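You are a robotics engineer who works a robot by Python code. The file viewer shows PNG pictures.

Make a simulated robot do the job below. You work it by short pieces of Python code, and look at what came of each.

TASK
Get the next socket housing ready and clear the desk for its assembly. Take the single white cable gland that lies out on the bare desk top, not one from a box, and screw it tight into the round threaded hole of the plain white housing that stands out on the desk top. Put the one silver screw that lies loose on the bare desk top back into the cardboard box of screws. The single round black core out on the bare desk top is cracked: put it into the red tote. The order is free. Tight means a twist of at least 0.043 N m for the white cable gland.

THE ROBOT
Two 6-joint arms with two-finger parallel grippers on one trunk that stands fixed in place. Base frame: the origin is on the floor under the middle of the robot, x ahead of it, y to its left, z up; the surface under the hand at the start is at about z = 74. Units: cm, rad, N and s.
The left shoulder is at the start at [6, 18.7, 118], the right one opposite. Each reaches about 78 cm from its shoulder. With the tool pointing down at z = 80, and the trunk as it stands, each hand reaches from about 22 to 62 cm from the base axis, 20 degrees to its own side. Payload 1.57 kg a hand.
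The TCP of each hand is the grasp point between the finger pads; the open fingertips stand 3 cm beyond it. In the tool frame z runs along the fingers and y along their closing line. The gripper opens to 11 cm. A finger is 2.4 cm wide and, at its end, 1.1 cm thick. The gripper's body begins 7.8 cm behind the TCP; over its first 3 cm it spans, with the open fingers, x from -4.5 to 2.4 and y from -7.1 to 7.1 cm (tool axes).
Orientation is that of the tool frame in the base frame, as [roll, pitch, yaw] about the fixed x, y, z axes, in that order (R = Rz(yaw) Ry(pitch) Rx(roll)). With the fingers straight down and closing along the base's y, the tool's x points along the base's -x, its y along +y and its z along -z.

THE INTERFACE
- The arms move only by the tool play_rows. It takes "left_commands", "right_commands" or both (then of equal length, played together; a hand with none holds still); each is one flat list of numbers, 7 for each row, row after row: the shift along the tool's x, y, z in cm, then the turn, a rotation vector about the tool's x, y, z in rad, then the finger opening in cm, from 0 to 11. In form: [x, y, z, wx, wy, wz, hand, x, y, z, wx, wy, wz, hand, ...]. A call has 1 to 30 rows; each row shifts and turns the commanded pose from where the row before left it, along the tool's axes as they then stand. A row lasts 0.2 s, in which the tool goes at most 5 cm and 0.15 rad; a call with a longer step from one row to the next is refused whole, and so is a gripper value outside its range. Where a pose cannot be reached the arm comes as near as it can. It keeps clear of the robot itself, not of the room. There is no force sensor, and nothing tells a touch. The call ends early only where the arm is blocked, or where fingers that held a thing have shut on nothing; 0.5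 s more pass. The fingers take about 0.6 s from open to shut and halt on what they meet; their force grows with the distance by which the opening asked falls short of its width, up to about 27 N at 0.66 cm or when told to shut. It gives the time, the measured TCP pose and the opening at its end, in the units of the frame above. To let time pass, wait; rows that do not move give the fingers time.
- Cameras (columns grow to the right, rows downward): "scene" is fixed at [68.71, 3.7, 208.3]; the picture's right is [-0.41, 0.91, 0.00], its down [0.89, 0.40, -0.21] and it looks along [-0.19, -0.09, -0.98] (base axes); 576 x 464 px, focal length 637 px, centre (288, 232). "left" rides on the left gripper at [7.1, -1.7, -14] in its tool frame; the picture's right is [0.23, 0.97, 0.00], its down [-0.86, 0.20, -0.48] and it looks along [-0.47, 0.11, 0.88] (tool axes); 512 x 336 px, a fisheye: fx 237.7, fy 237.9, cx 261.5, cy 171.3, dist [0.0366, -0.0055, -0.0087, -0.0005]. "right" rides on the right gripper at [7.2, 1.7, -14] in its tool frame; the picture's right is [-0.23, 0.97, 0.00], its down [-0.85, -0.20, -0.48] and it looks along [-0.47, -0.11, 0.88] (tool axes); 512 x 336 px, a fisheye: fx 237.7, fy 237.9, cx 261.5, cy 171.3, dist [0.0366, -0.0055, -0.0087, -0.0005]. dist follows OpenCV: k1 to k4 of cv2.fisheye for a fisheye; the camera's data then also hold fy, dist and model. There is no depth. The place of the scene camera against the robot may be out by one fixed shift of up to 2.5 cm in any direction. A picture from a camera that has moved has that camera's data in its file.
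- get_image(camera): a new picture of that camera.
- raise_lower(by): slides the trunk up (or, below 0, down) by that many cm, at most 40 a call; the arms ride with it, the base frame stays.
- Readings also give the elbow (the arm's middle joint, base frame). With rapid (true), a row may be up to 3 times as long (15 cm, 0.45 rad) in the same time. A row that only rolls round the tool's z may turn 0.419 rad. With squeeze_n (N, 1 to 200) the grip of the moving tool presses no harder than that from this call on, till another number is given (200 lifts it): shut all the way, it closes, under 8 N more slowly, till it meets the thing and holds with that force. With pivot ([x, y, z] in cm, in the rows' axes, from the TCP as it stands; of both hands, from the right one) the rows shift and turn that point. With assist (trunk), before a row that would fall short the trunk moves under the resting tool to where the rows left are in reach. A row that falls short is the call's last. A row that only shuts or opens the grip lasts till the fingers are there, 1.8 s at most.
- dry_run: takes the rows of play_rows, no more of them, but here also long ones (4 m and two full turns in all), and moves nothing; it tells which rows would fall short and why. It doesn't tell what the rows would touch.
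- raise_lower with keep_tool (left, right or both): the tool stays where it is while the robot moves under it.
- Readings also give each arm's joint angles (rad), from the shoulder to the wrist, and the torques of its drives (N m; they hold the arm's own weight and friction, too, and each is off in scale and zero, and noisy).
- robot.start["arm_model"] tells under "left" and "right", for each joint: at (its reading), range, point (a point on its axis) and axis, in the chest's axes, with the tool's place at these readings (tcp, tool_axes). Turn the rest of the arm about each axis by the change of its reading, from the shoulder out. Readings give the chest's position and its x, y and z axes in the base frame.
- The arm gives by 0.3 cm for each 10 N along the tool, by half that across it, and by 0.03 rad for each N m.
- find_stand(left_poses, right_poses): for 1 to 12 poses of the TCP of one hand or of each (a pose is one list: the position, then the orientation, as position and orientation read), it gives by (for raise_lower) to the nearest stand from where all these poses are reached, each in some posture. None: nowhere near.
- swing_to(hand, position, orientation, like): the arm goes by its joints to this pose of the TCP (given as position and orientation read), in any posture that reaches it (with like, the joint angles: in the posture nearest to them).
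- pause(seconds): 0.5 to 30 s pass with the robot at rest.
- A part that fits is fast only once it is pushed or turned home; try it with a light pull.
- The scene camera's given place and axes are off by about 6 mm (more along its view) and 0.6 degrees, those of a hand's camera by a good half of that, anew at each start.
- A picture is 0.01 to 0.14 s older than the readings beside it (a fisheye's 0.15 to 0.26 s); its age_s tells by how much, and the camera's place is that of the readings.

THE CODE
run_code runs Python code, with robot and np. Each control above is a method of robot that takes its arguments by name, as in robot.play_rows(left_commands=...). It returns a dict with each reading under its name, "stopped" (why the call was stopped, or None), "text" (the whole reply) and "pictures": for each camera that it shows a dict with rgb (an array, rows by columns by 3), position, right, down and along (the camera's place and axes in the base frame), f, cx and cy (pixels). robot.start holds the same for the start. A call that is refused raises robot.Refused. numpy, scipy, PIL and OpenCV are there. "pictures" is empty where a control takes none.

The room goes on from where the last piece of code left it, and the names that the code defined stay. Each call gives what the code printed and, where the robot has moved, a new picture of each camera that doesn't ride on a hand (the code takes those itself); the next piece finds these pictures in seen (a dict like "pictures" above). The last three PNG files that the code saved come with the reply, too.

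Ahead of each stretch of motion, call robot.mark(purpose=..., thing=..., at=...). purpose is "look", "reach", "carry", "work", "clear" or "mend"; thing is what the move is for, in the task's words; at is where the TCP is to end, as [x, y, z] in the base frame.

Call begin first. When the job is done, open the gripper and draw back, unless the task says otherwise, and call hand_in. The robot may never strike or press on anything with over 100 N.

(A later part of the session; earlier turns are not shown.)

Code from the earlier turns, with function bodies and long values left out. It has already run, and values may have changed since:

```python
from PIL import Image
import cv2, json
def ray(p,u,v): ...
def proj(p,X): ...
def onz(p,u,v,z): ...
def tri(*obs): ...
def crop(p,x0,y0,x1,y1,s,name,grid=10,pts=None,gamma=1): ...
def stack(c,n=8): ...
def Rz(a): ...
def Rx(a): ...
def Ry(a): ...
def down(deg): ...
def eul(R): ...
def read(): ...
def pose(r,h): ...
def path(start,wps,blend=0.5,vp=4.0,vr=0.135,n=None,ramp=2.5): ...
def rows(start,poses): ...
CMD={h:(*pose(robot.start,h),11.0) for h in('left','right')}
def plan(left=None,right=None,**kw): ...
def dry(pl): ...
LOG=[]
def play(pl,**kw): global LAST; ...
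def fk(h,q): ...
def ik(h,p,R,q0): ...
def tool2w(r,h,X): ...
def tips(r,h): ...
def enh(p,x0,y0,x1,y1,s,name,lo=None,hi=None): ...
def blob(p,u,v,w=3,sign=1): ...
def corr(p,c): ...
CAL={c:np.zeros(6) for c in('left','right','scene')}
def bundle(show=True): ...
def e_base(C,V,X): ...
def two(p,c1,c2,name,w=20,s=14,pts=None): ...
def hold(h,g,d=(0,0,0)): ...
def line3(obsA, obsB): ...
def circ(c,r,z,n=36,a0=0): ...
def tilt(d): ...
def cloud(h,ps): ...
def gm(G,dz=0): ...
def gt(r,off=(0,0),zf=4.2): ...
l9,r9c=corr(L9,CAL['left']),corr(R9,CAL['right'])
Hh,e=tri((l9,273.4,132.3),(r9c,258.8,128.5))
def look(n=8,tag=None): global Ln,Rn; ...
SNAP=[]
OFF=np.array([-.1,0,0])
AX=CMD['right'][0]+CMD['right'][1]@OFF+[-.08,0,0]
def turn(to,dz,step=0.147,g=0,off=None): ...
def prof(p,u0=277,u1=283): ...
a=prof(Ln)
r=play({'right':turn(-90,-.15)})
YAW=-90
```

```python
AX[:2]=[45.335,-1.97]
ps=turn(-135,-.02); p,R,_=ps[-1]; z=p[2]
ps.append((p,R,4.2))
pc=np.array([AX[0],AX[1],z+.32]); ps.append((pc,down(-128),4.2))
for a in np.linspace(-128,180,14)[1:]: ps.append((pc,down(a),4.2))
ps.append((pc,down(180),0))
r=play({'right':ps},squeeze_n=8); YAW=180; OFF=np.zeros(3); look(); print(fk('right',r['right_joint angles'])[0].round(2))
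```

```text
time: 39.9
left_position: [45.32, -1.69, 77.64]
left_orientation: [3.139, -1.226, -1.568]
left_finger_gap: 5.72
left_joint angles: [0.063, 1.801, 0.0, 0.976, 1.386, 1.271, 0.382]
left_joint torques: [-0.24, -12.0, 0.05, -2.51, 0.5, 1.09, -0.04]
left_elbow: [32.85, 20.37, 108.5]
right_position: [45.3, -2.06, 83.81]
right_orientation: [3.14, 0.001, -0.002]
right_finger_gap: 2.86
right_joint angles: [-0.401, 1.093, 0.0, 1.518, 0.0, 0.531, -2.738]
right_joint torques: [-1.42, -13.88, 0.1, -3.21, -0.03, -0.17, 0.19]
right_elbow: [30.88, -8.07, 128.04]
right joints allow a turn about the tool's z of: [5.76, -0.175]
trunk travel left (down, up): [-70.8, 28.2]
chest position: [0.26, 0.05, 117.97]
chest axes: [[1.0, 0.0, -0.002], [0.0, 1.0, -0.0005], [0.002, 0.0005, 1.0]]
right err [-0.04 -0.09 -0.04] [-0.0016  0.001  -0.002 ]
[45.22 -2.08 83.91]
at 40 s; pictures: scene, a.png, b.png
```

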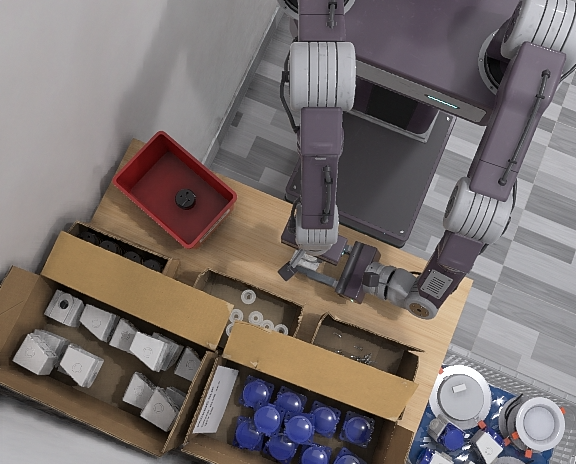

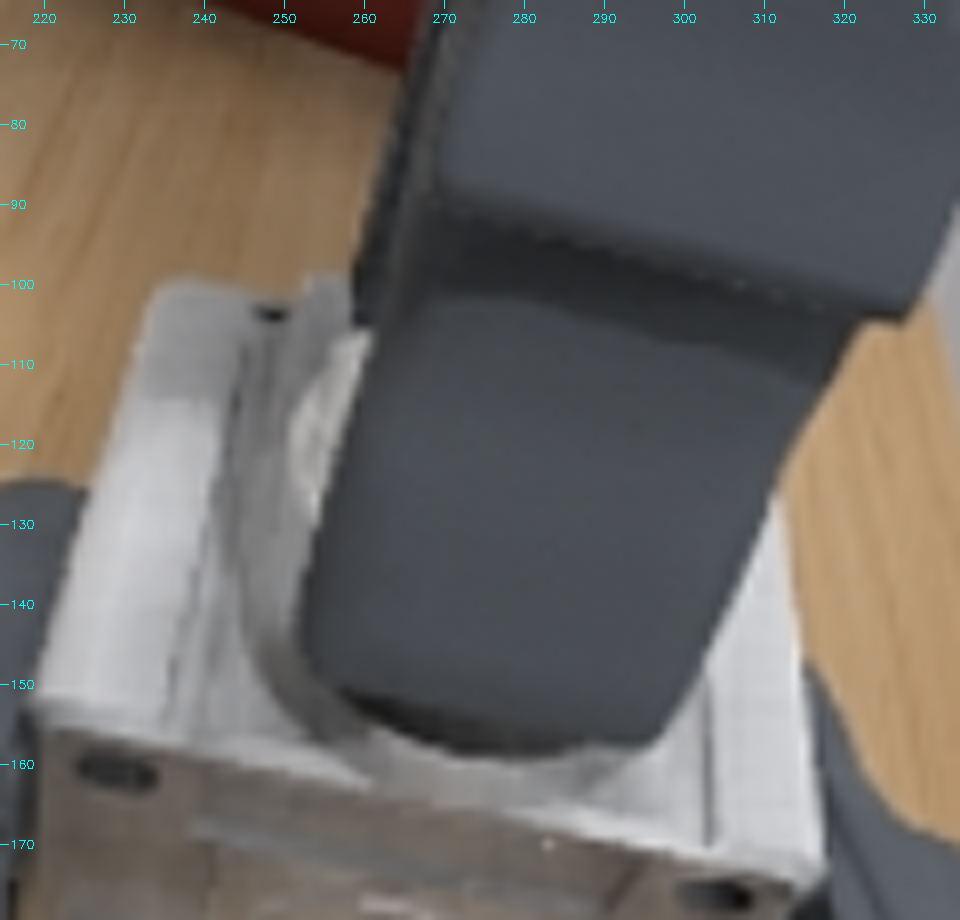

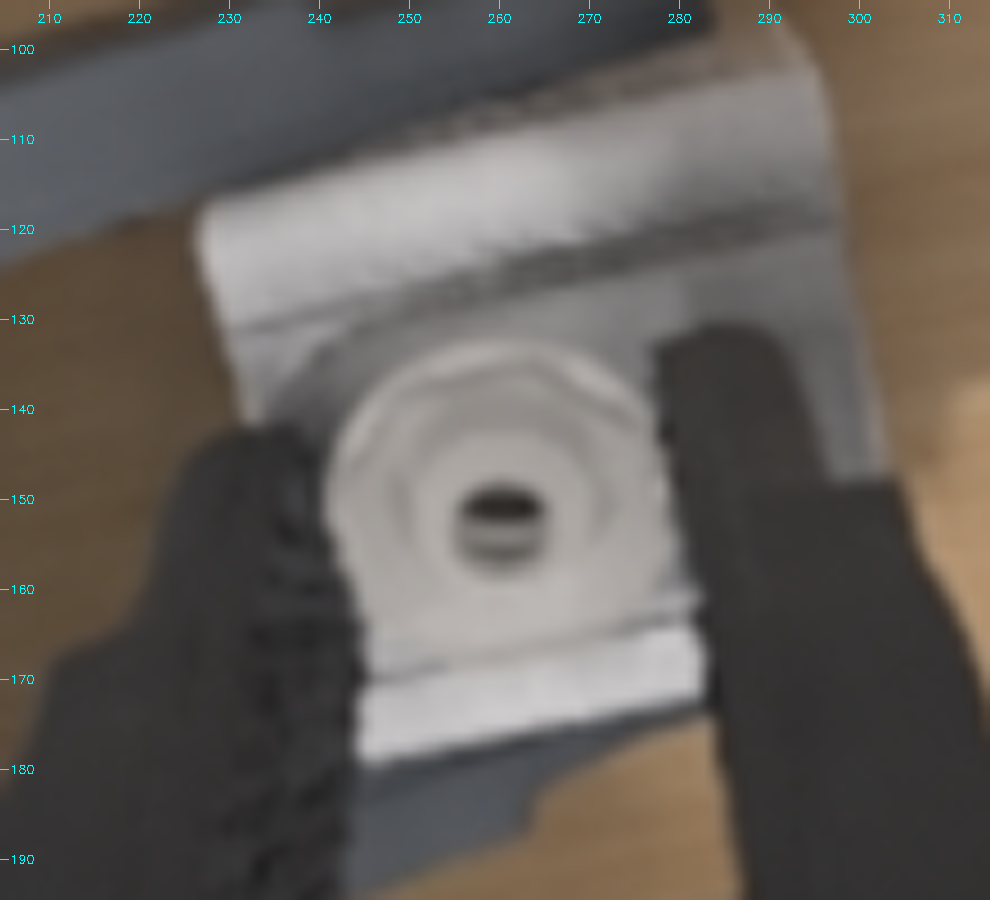

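```python
def stroke(a0,a1,dz,g=0,step=19):
    z=CMD['right'][0][2]; s=np.sign(a1-a0); P=lambda d: np.array([AX[0],AX[1],z+d])
    n=int(np.ceil((abs(a1-a0)-16)/step))
    return [(P(dz*(a-a0)/(a1-a0)),down(a),g) for a in list(np.linspace(a0+8*s,a1-8*s,n+1))+[a1]]
def stroke2(a0,a1,dz,g=0,step=19):
    ps=stroke(a0,a1,dz,g,step); z=CMD['right'][0][2]
    for q in ps[:-1]: q[0][2]=z+dz/2
    return ps
try:
    r=play({'right':stroke(180,-135,-.17)}); ST=stroke
except robot.Refused as e:
    print('refused',e); r=play({'right':stroke2(180,-135,-.17)}); ST=stroke2
YAW=-135; look(); print(fk('right',r['right_joint angles'])[0].round(2))
print([(132+i,int(x.mean())) for i,x in enumerate(prof(Ln))]); enh(Ln,235,95,315,170,12,'c.png',140,215)
```

```text
time: 43.9
left_position: [45.31, -1.74, 77.63]
left_orientation: [3.141, -1.221, -1.569]
left_finger_gap: 5.72
left_joint angles: [0.059, 1.799, 0.0, 0.976, 1.388, 1.265, 0.382]
left_joint torques: [0.45, -12.97, -0.11, -2.24, 0.52, 1.01, 0.0]
left_elbow: [32.85, 20.37, 108.5]
right_position: [45.34, -2.16, 83.68]
right_orientation: [-3.137, 0.004, 0.785]
right_finger_gap: 2.86
right_joint angles: [-0.398, 1.1, 0.0, 1.511, 0.005, 0.534, 2.751]
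right_joint torques: [-0.36, -12.38, 0.07, -2.43, -0.28, -0.02, 0.23]
right_elbow: [31.22, -8.0, 128.23]
right joints allow a turn about the tool's z of: [0.175, -5.76]
trunk travel left (down, up): [-70.8, 28.2]
chest position: [0.22, 0.06, 117.98]
chest axes: [[1.0, 0.0001, -0.0017], [-0.0001, 1.0, -0.0006], [0.0017, 0.0006, 1.0]]
right err [ 0.01 -0.19  0.  ] [ 0.0004  0.0061 -0.0004]
[45.25 -2.13 83.73]
[(132, 168), (133, 163), (134, 158), (135, 154), (136, 152), (137, 150), (138, 148), (139, 150), (140, 160), (141, 178), (142, 189), (143, 174), (144, 162), (145, 147), (146, 119), (147, 115), (148, 111), (149, 113), (150, 118), (151, 126), (152, 125), (153, 125), (154, 127), (155, 131)]
at 44 s; pictures: scene, a.png, b.png, c.png
```

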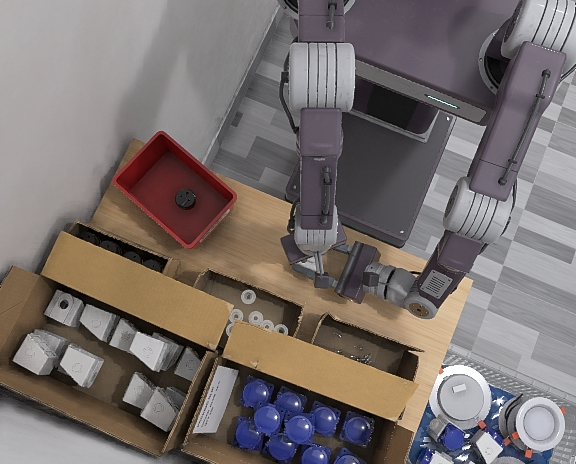

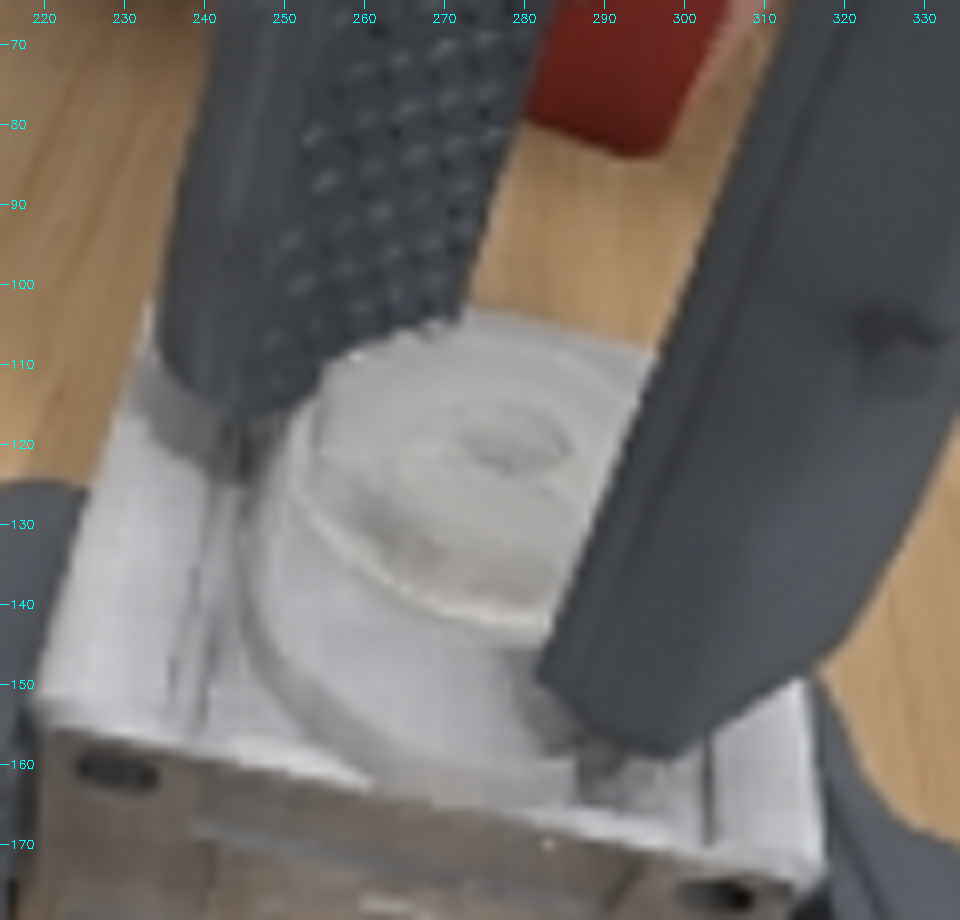

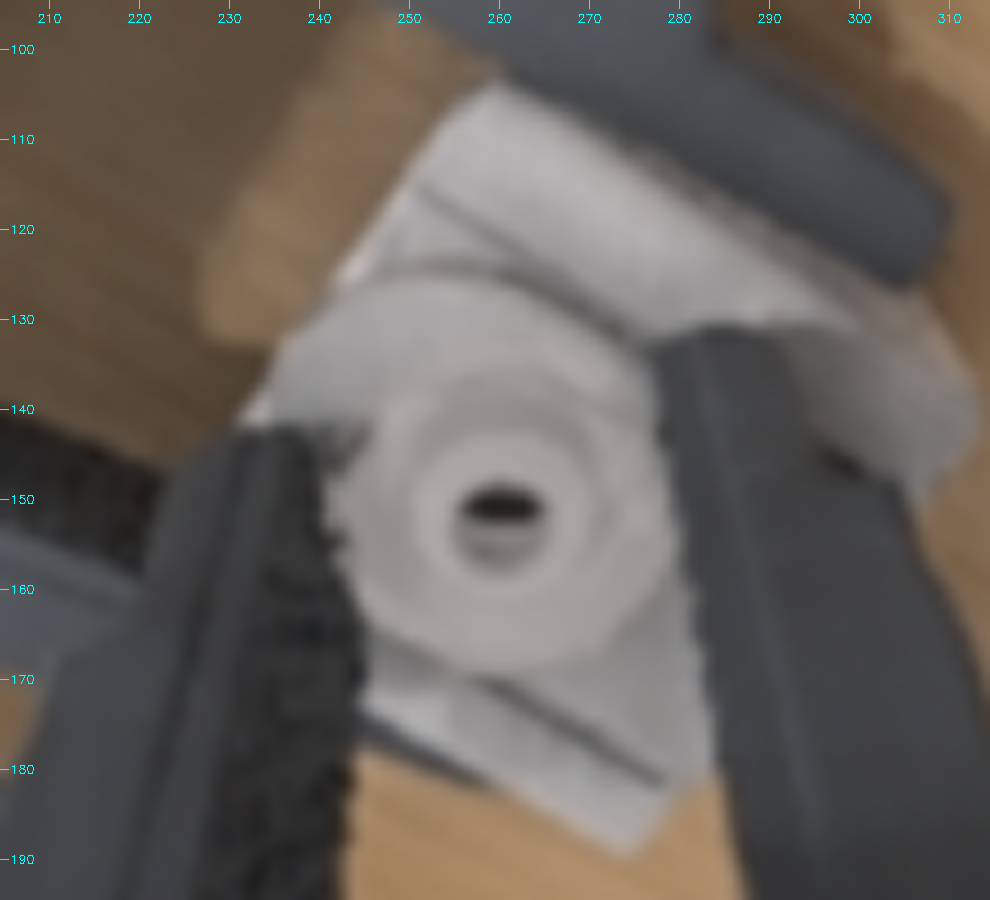

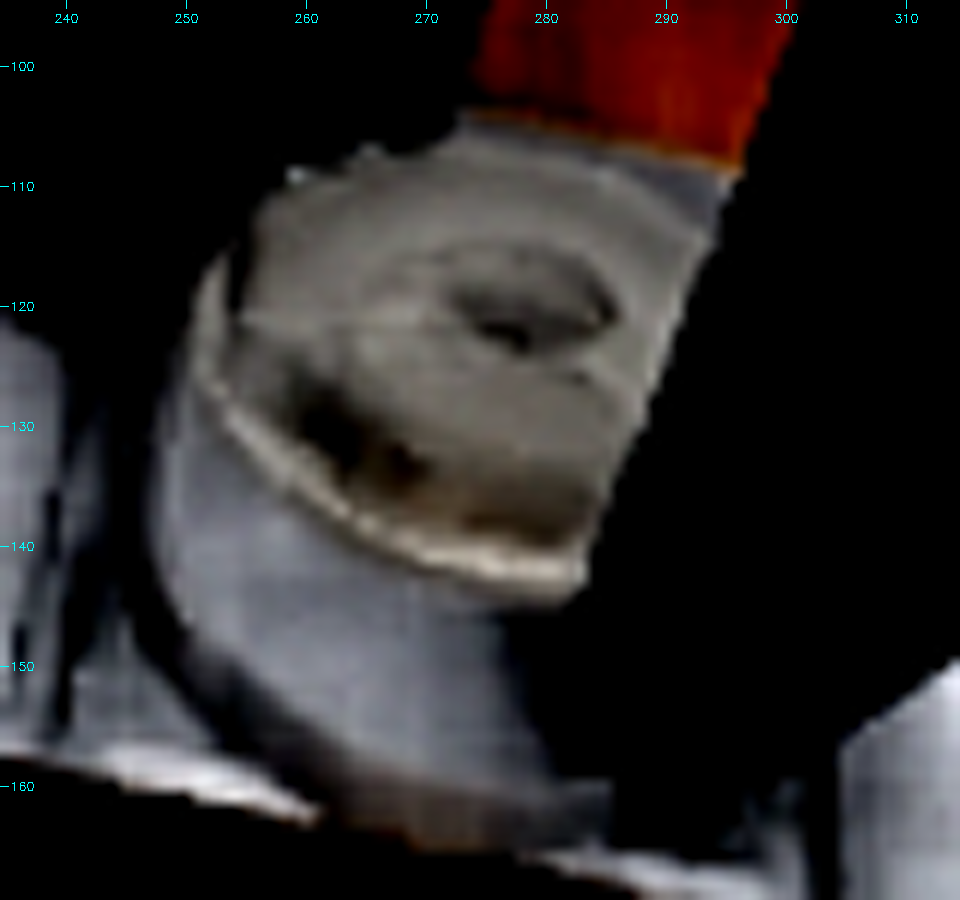

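```python
def rewind(up,sq,to=180):
    global YAW
    p,R,_=CMD['right']; ps=[(p,R,4.2)]+stroke(YAW,to,up,4.2,step=23.5); ps.append((ps[-1][0],ps[-1][1],0))
    r=play({'right':ps},squeeze_n=sq); YAW=to; return r
def report(r):
    look(); print(fk('right',r['right_joint angles'])[0].round(2))
    print([(132+i,int(x.mean())) for i,x in enumerate(prof(Ln,273,278))]); enh(Ln,235,95,315,170,12,'c.png',140,215)
AX[1]+=.02
r=rewind(.1,4)
assert 2.7<r['right_finger_gap']<3.0
r=play({'right':stroke(180,-135,-.13)}); YAW=-135; report(r)
```

```text
time: 49.0
left_position: [45.3, -1.73, 77.64]
left_orientation: [3.141, -1.222, -1.571]
left_finger_gap: 5.72
left_joint angles: [0.061, 1.799, 0.0, 0.977, 1.388, 1.269, 0.38]
left_joint torques: [0.37, -12.92, 0.02, -2.38, 0.6, 0.84, -0.02]
left_elbow: [32.85, 20.37, 108.5]
right_position: [45.21, -2.14, 83.8]
right_orientation: [3.137, 0.0, -0.005]
right_finger_gap: 2.88
right_joint angles: [-0.403, 1.091, 0.0, 1.527, -0.007, 0.524, -2.728]
right_joint torques: [-1.29, -14.02, 0.1, -2.77, -0.14, 0.07, 0.22]
right_elbow: [30.71, -8.18, 128.2]
right joints allow a turn about the tool's z of: [5.76, -0.175]
trunk travel left (down, up): [-70.8, 28.2]
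chest position: [0.26, 0.05, 117.97]
chest axes: [[1.0, 0.0, -0.002], [0.0, 1.0, -0.0005], [0.002, 0.0005, 1.0]]
right err [-0.12 -0.19  0.02] [-0.0046  0.     -0.005 ]
time: 53.0
left_position: [45.3, -1.74, 77.63]
left_orientation: [3.141, -1.222, -1.569]
left_finger_gap: 5.72
left_joint angles: [0.061, 1.799, 0.0, 0.976, 1.386, 1.267, 0.382]
left_joint torques: [0.59, -12.52, -0.07, -2.52, 0.62, 0.98, 0.02]
left_elbow: [32.85, 20.37, 108.5]
right_position: [45.22, -2.08, 83.51]
right_orientation: [-3.139, 0.002, 0.781]
right_finger_gap: 2.83
right_joint angles: [-0.4, 1.098, 0.0, 1.515, 0.003, 0.529, 2.758]
right_joint torques: [-1.86, -14.08, 0.08, -2.55, -0.13, 0.03, 0.26]
right_elbow: [30.62, -8.06, 128.32]
right joints allow a turn about the tool's z of: [0.175, -5.76]
trunk travel left (down, up): [-70.8, 28.2]
chest position: [0.24, 0.05, 117.97]
chest axes: [[1.0, 0.0, -0.0018], [0.0, 1.0, -0.0005], [0.0018, 0.0005, 1.0]]
right err [-0.12 -0.13 -0.14] [ 0.0004  0.0032 -0.0044]
[45.24 -2.07 83.75]
[(132, 168), (133, 168), (134, 164), (135, 157), (136, 151), (137, 150), (138, 148), (139, 146), (140, 146), (141, 154), (142, 174), (143, 186), (144, 167), (145, 143), (146, 140), (147, 140), (148, 138), (149, 137), (150, 139), (151, 144), (152, 149), (153, 152), (154, 154), (155, 154)]
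at 53 s; pictures: scene, a.png, b.png, c.png
```

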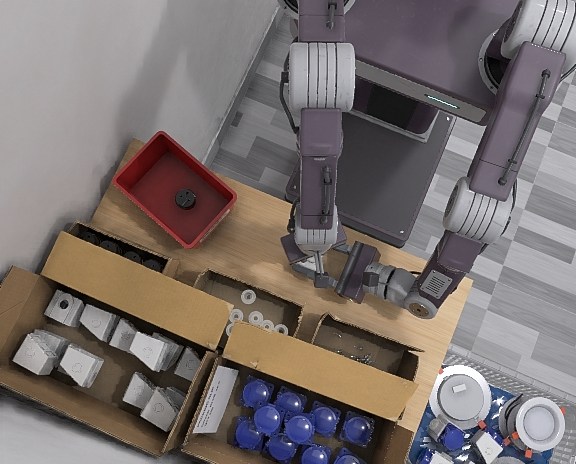

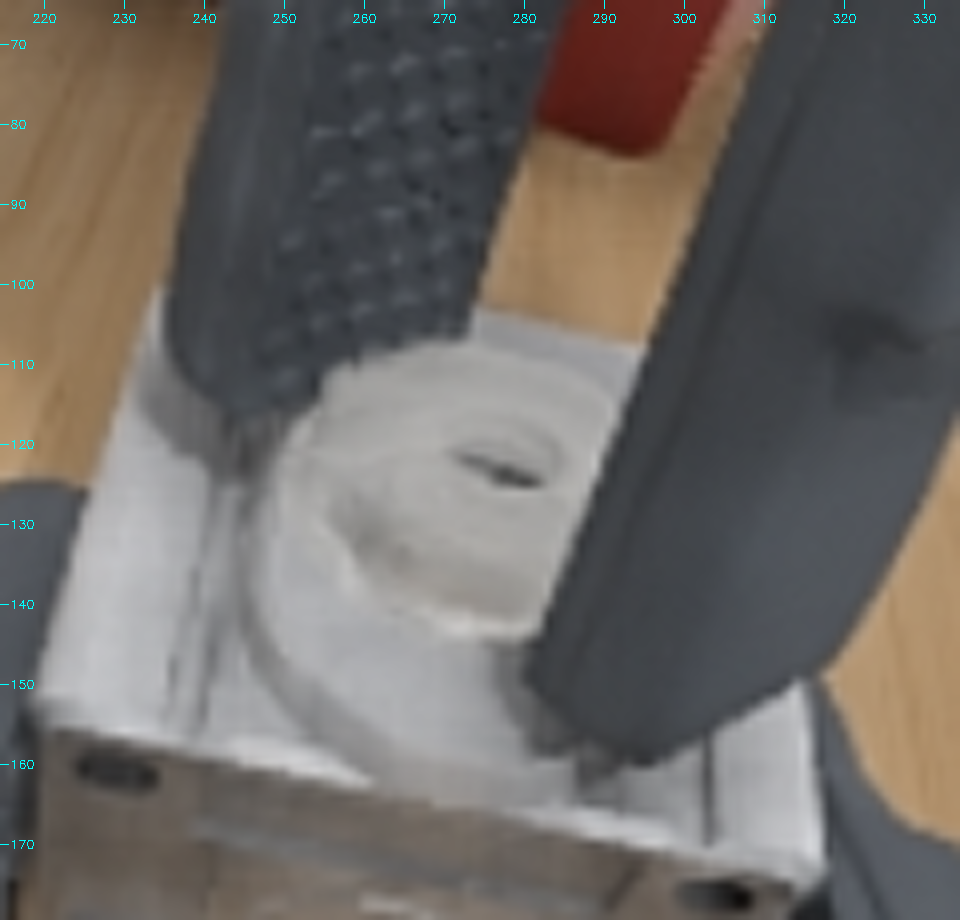

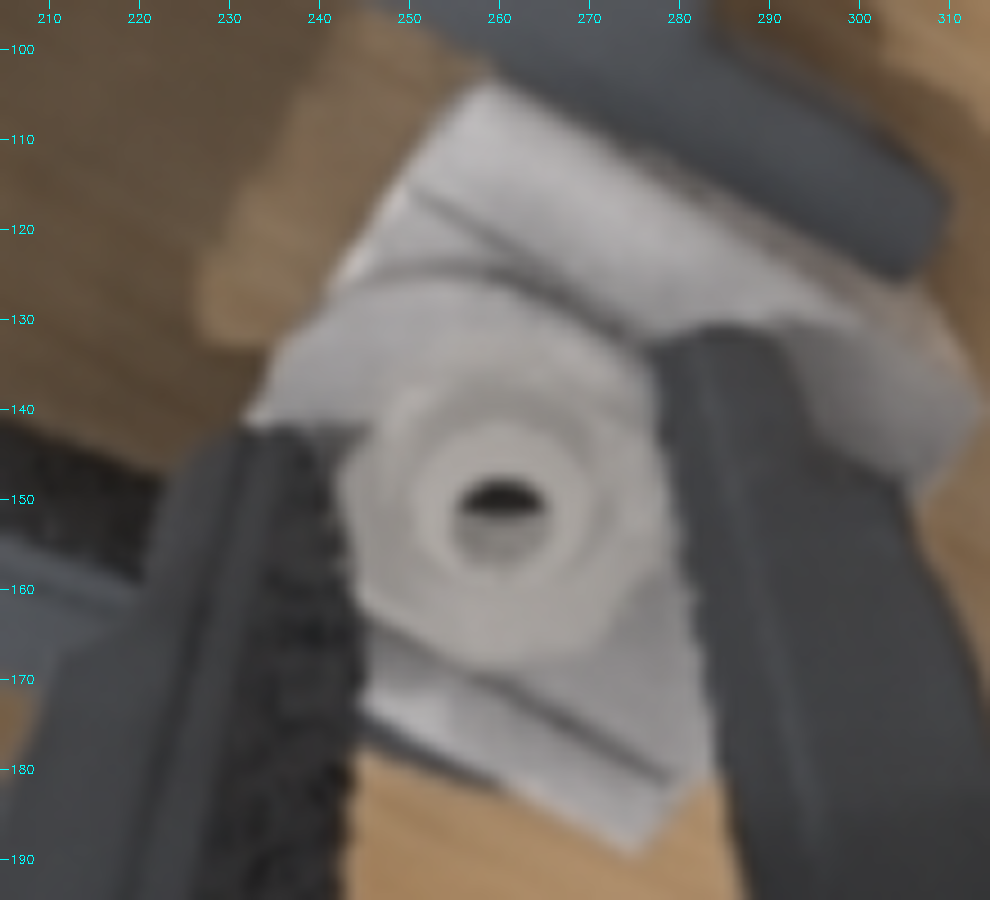

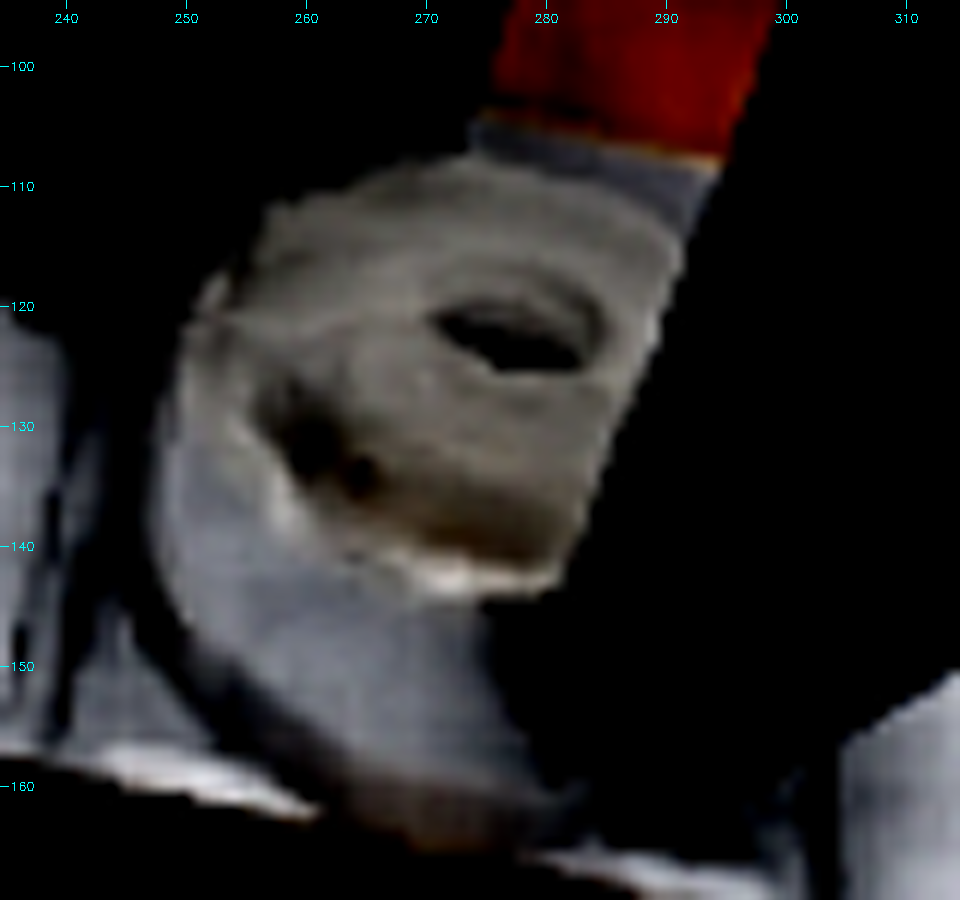

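```python
r=rewind(.0,4)
assert 2.7<r['right_finger_gap']<3.0
r=play({'right':stroke(180,-135,-.12)}); YAW=-135; report(r)
```

```text
time: 58.2
left_position: [45.32, -1.7, 77.63]
left_orientation: [3.137, -1.223, -1.564]
left_finger_gap: 5.72
left_joint angles: [0.061, 1.801, 0.0, 0.974, 1.386, 1.269, 0.382]
left_joint torques: [-0.34, -12.31, 0.0, -2.38, 0.52, 1.18, -0.06]
left_elbow: [32.85, 20.37, 108.5]
right_position: [45.19, -2.03, 83.7]
right_orientation: [3.137, 0.001, -0.001]
right_finger_gap: 2.85
right_joint angles: [-0.405, 1.094, 0.0, 1.518, -0.009, 0.531, -2.73]
right_joint torques: [-1.34, -13.79, 0.02, -3.18, -0.02, -0.21, 0.18]
right_elbow: [30.99, -8.15, 128.41]
right joints allow a turn about the tool's z of: [5.76, -0.175]
trunk travel left (down, up): [-70.8, 28.2]
chest position: [0.26, 0.05, 117.97]
chest axes: [[1.0, 0.0, -0.002], [0.0, 1.0, -0.0005], [0.002, 0.0005, 1.0]]
right err [-0.15 -0.08  0.05] [-0.0046  0.001  -0.001 ]
time: 62.2
left_position: [45.3, -1.68, 77.62]
left_orientation: [-3.138, -1.225, -1.575]
left_finger_gap: 5.72
left_joint angles: [0.063, 1.803, 0.0, 0.972, 1.386, 1.271, 0.38]
left_joint torques: [-0.2, -13.25, -0.07, -2.63, 0.86, 1.19, 0.05]
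left_elbow: [32.83, 20.36, 107.95]
right_position: [45.26, -2.0, 83.42]
right_orientation: [-3.141, 0.004, 0.782]
right_finger_gap: 2.85
right_joint angles: [-0.405, 1.101, 0.0, 1.511, -0.005, 0.532, 2.77]
right_joint torques: [-2.45, -12.73, 0.1, -2.38, 0.09, -0.08, 0.19]
right_elbow: [30.91, -8.02, 127.95]
right joints allow a turn about the tool's z of: [0.175, -5.76]
trunk travel left (down, up): [-70.8, 28.2]
chest position: [0.24, 0.04, 117.97]
chest axes: [[1.0, 0.0, -0.0019], [0.0, 1.0, -0.0004], [0.0019, 0.0004, 1.0]]
right err [-0.08 -0.05 -0.11] [-0.0024  0.0033 -0.0034]
[45.19 -1.97 83.68]
[(132, 171), (133, 172), (134, 173), (135, 172), (136, 167), (137, 161), (138, 156), (139, 154), (140, 152), (141, 150), (142, 147), (143, 167), (144, 173), (145, 164), (146, 152), (147, 157), (148, 156), (149, 154), (150, 154), (151, 158), (152, 159), (153, 162), (154, 163), (155, 164)]
at 62 s; pictures: scene, a.png, b.png, c.png
```

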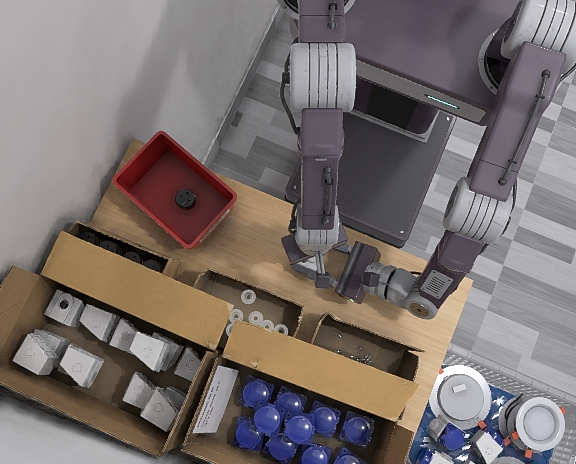

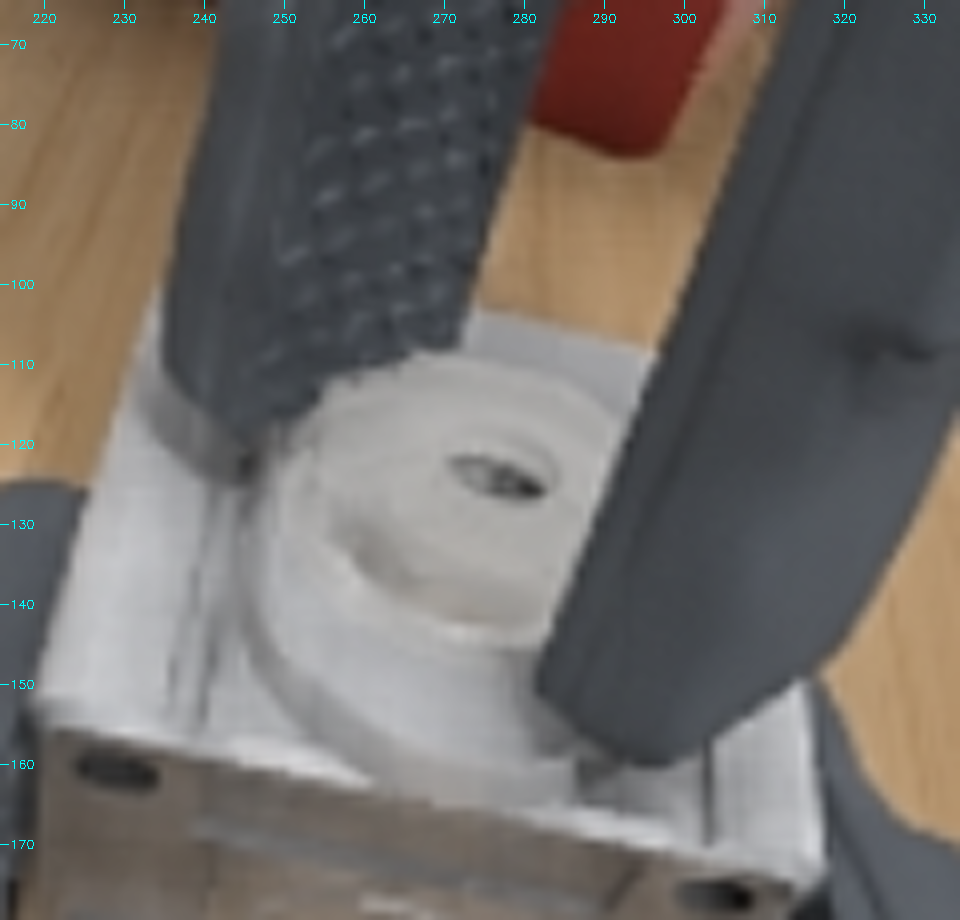

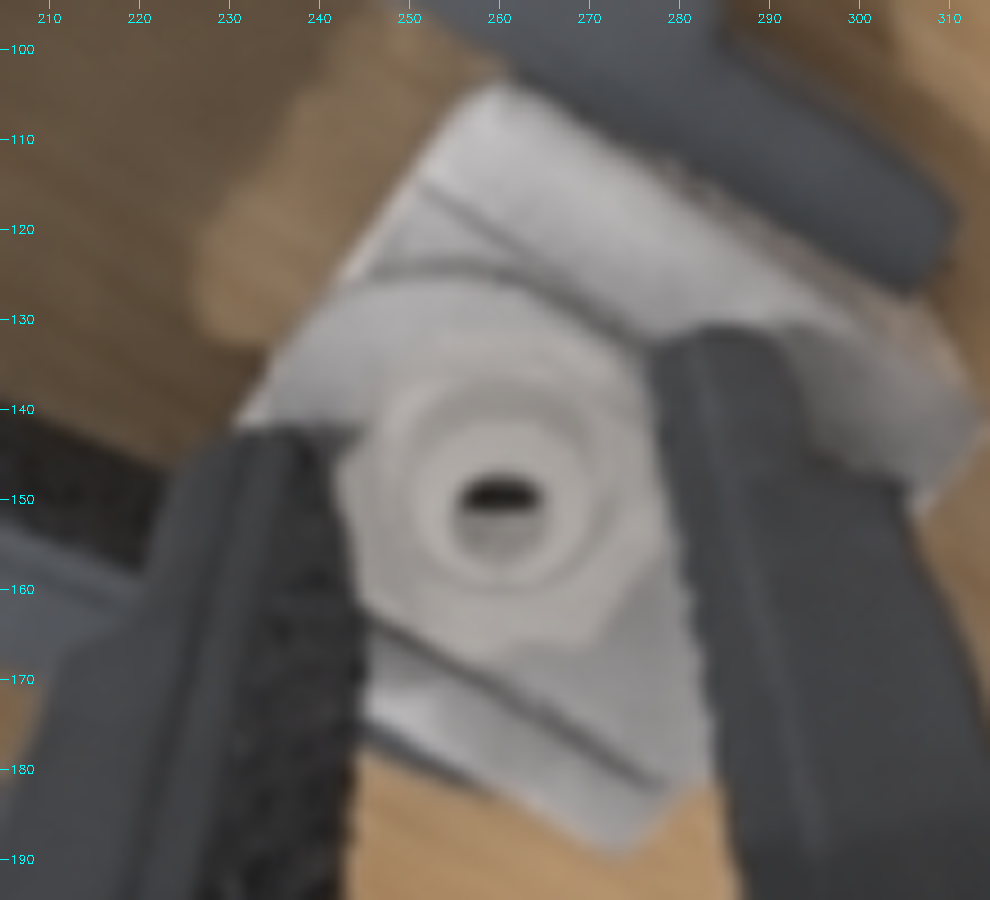

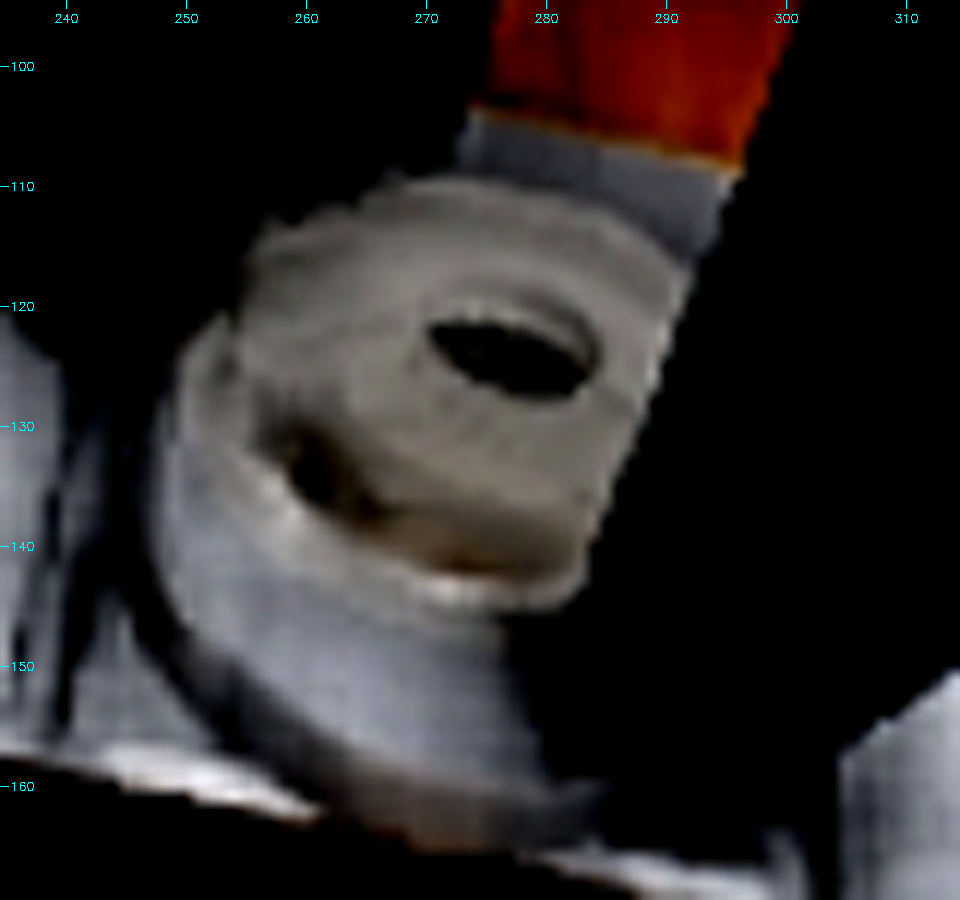

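```python
import io,contextlib
def quiet(f,*a,**k):
    with contextlib.redirect_stdout(io.StringIO()): return f(*a,**k)
def brief(r): print('yaw',round(YAW,1),'stop',r['stopped'],'gap',r['right_finger_gap'],'pos',r['right_position'],'Rt',r['right_joint torques'],'Lt',r['left_joint torques'],'q7',r['right_joint angles'][6])
AX[1]-=.015
def careful(targets,dz):
    global YAW
    for a in targets:
        r=quiet(play,{'right':turn(a,dz,step=.24)}); YAW=a; brief(r)
        if r['stopped'] or r['right_finger_gap']>2.94 or r['right_joint torques'][6]>.285: break
    return r
r=quiet(rewind,0,4); brief(r)
assert 2.7<r['right_finger_gap']<3.0
r=careful(np.linspace(180,-135,7)[1:],-.018); report(r)
```

```text
yaw 180 stop None gap 2.86 pos [45.23, -2.06, 83.48] Rt [-1.21, -12.5, 0.13, -3.03, -0.11, 0.03, 0.19] Lt [0.17, -12.51, -0.01, -2.63, 0.57, 1.19, 0.07] q7 -2.724
yaw 127.5 stop None gap 2.86 pos [45.34, -2.02, 83.41] Rt [-1.24, -13.34, 0.06, -3.26, -0.09, 0.05, 0.21] Lt [0.17, -12.14, 0.12, -2.64, 0.55, 1.07, 0.01] q7 -1.812
yaw 75.0 stop None gap 2.8 pos [45.27, -2.13, 83.42] Rt [-0.06, -12.09, 0.04, -2.83, -0.29, 0.01, 0.24] Lt [0.51, -12.06, 0.08, -2.64, 0.43, 1.16, 0.06] q7 -0.904
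yaw 22.5 stop None gap 2.85 pos [45.22, -2.15, 83.39] Rt [-1.93, -13.17, 0.13, -1.85, -0.08, 0.55, 0.21] Lt [1.27, -12.79, -0.05, -2.64, 0.85, 0.81, 0.01] q7 0.026
yaw -30.0 stop None gap 2.86 pos [45.32, -2.09, 83.61] Rt [-1.47, -13.71, 0.08, -3.19, 0.04, -0.16, 0.27] Lt [-0.12, -12.27, 0.03, -2.45, 0.6, 1.19, 0.01] q7 0.941
yaw -82.5 stop None gap 2.83 pos [45.19, -2.05, 83.41] Rt [-1.6, -13.13, 0.07, -2.76, -0.04, -0.43, 0.31] Lt [-0.38, -12.61, 0.09, -2.14, 0.68, 1.39, 0.01] q7 1.854
[45.19 -2.06 83.48]
[(132, 171), (133, 173), (134, 173), (135, 173), (136, 173), (137, 168), (138, 167), (139, 166), (140, 161), (141, 152), (142, 156), (143, 163), (144, 184), (145, 201), (146, 197), (147, 196), (148, 200), (149, 198), (150, 194), (151, 194), (152, 195), (153, 197), (154, 200), (155, 202)]
at 73 s; pictures: scene, a.png, b.png, c.png
```

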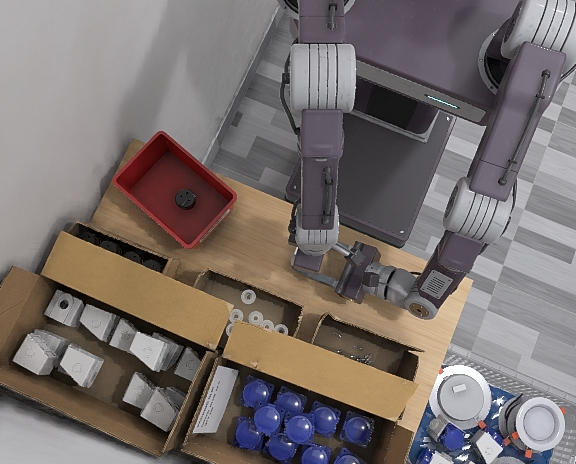

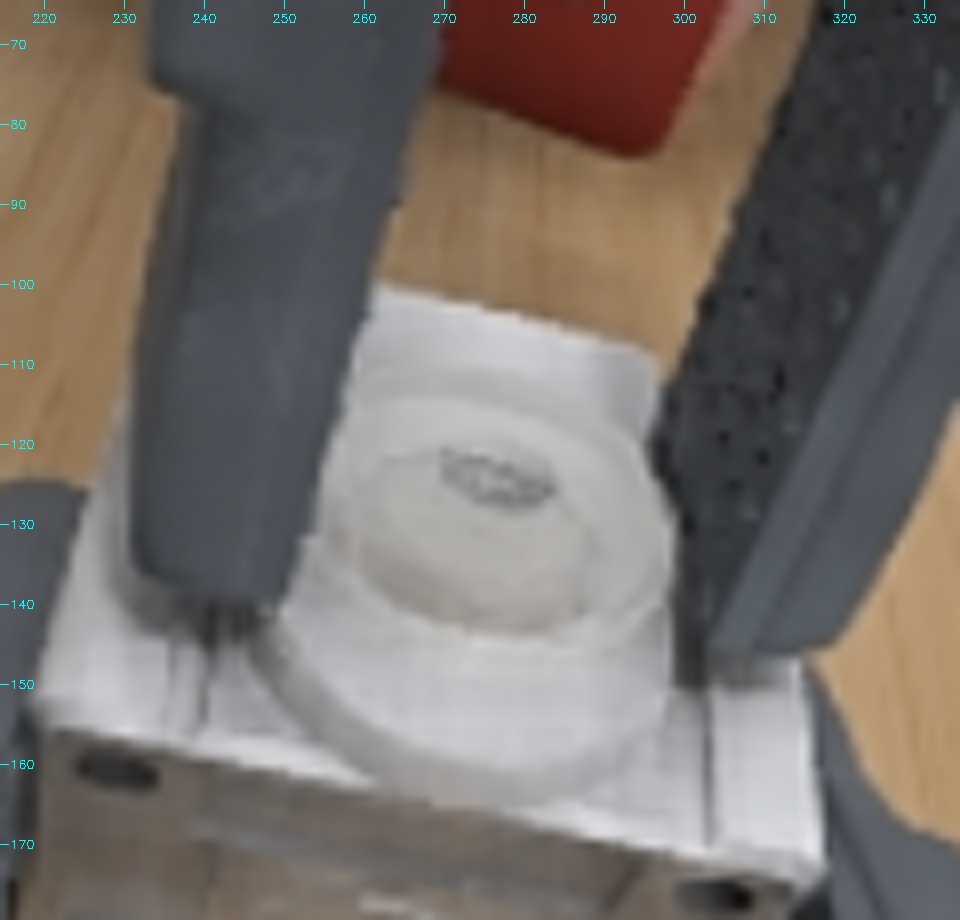

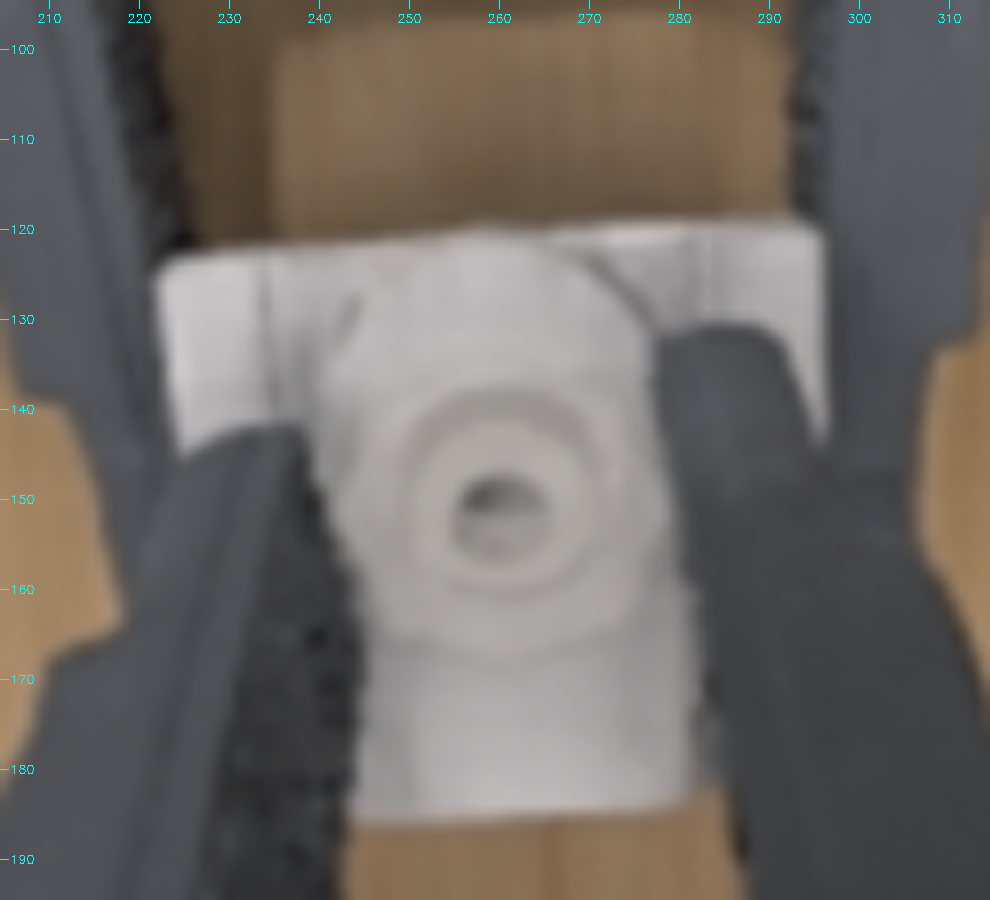

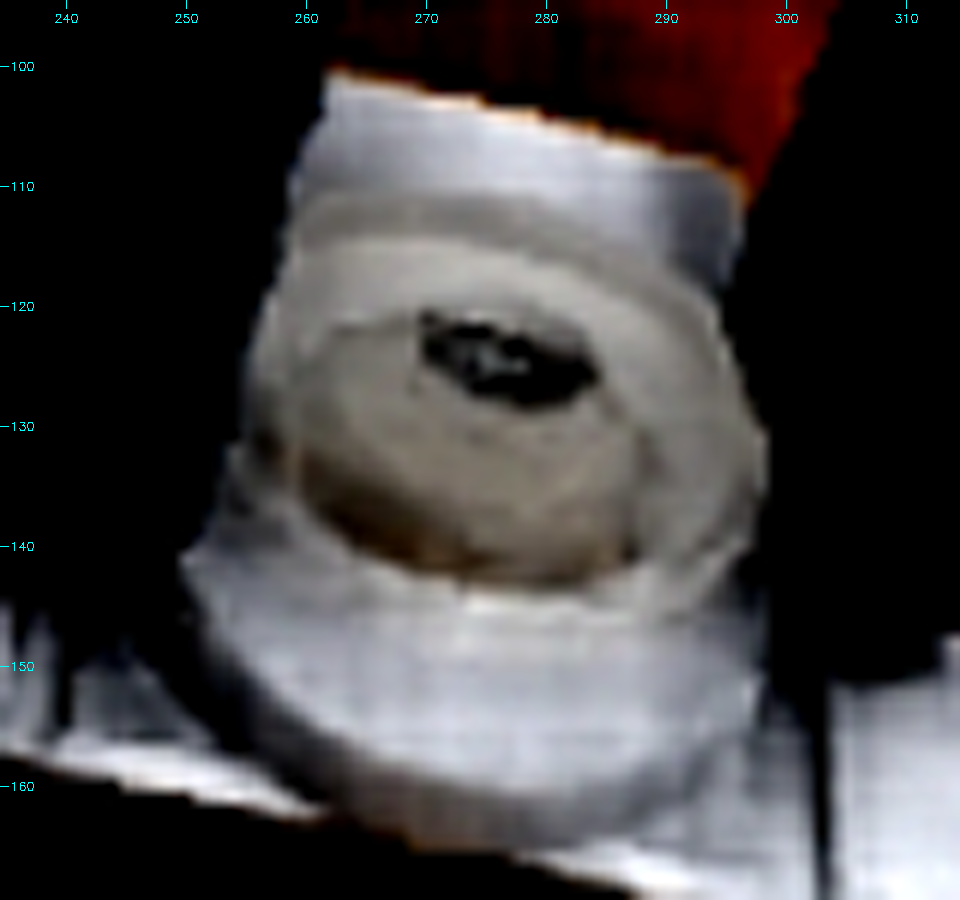

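```python
def toolcam(p):
    # picture with the nominal mount, in tool axes
    q=dict(p); M=np.array([[-.2283,.9736,0],[-.8554,-.2008,-.4775],[-.4649,-.1088,.8786]])
    q['position']=np.array([7.2,1.7,-14.]); q['right'],q['down'],q['along']=M; return corr(q,CAL['right'])
def rect(p,z,c,half=2.1,n=420,tool=True):
    q=toolcam(p) if tool else dict(l9,rgb=p['rgb'])
    t=np.linspace(-half,half,n); a,b=np.meshgrid(t,t)
    P=np.stack([c[0]-b.ravel(),c[1]+a.ravel(),np.full(n*n,z)],1); uv=proj(q,P).astype(np.float32)
    return cv2.remap(p['rgb'].astype(np.float32),uv[:,0].reshape(n,n),uv[:,1].reshape(n,n),cv2.INTER_CUBIC)
def norm(im):
    m=np.median(im[130:290,130:290],axis=(0,1)); return np.clip((im-m)*5+128,0,255).astype(np.uint8)
def stackf(c,n=30):
    ps=[robot.get_image(camera=c)['pictures'][c] for i in range(n)]
    p=dict(ps[-1]); p['rgb']=np.mean([q['rgb'].astype(float) for q in ps],0); return p
Ra,La=stackf('right'),stackf('left')
ims=[norm(rect(p,2.55,(-.12,-.1))) for p in (SNAP[-4][2],SNAP[-3][2],SNAP[-2][2],Ra)]
Image.fromarray(np.vstack([np.hstack(ims[:2]),np.hstack(ims[2:])])).save('a.png')
Image.fromarray(norm(rect(La,80.96,Hh,tool=False))).resize((840,840)).save('b.png')
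print([q['right_joint torques'][6] for q in LOG])
```

```text
[0.22, 0.25, 0.18, 0.21, 0.21, 0.22, 0.21, 0.22, 0.22, 0.22, 0.17, 0.18, 0.24, 0.25, 0.19, 0.23, 0.22, 0.26, 0.18, 0.19, 0.19, 0.21, 0.24, 0.21, 0.27, 0.31]
at 73 s; pictures: a.png, b.png
```

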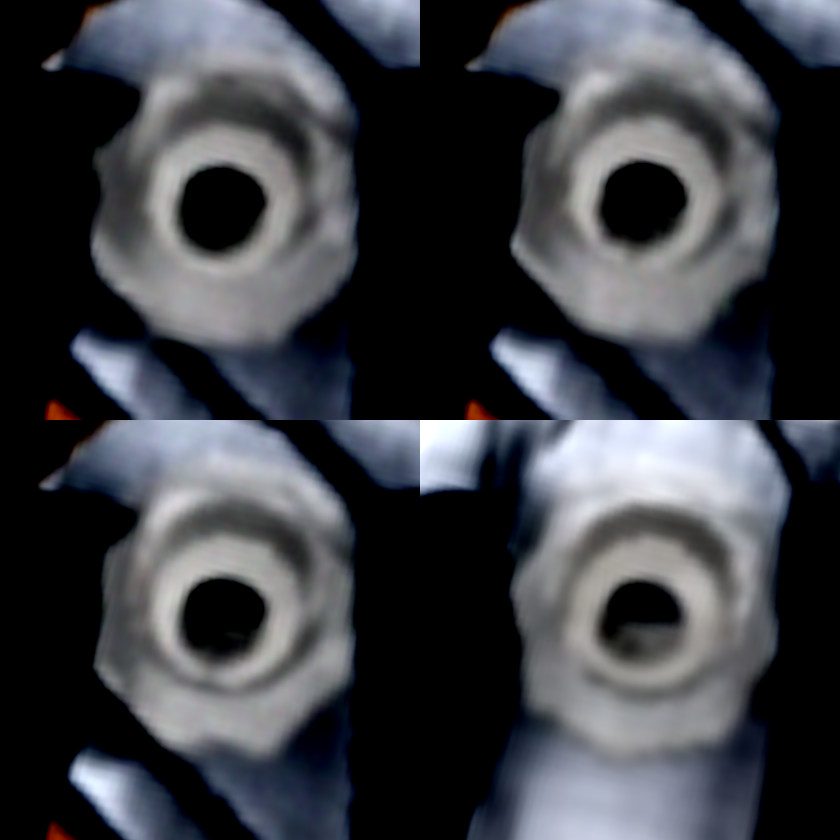

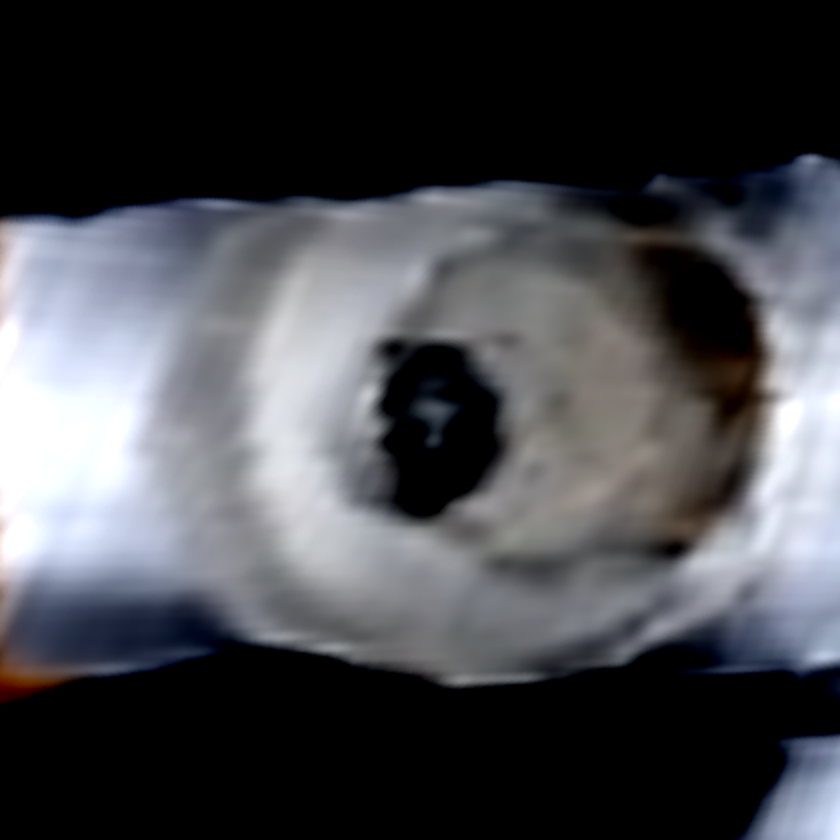

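```python
r=quiet(play,{'right':turn(-105,0,step=.1)},squeeze_n=5.5); YAW=-105; brief(r)
Rb,Lb=stackf('right'),stackf('left')
ims=[norm(rect(p,2.55,(-.12,-.1))) for p in (Ra,Rb)]+[norm(rect(p,80.96,Hh,tool=False)) for p in (La,Lb)]
look()
Image.fromarray(np.vstack([np.hstack(ims[:2]),np.hstack(ims[2:])])).save('c.png')
```

```text
yaw -105 stop None gap 2.82 pos [45.17, -2.22, 83.51] Rt [-1.37, -13.04, 0.15, -2.54, -0.19, 0.21, 0.23] Lt [0.43, -13.3, -0.1, -2.8, 0.73, 0.91, 0.02] q7 2.239
at 75 s; pictures: scene, a.png, b.png, c.png
```

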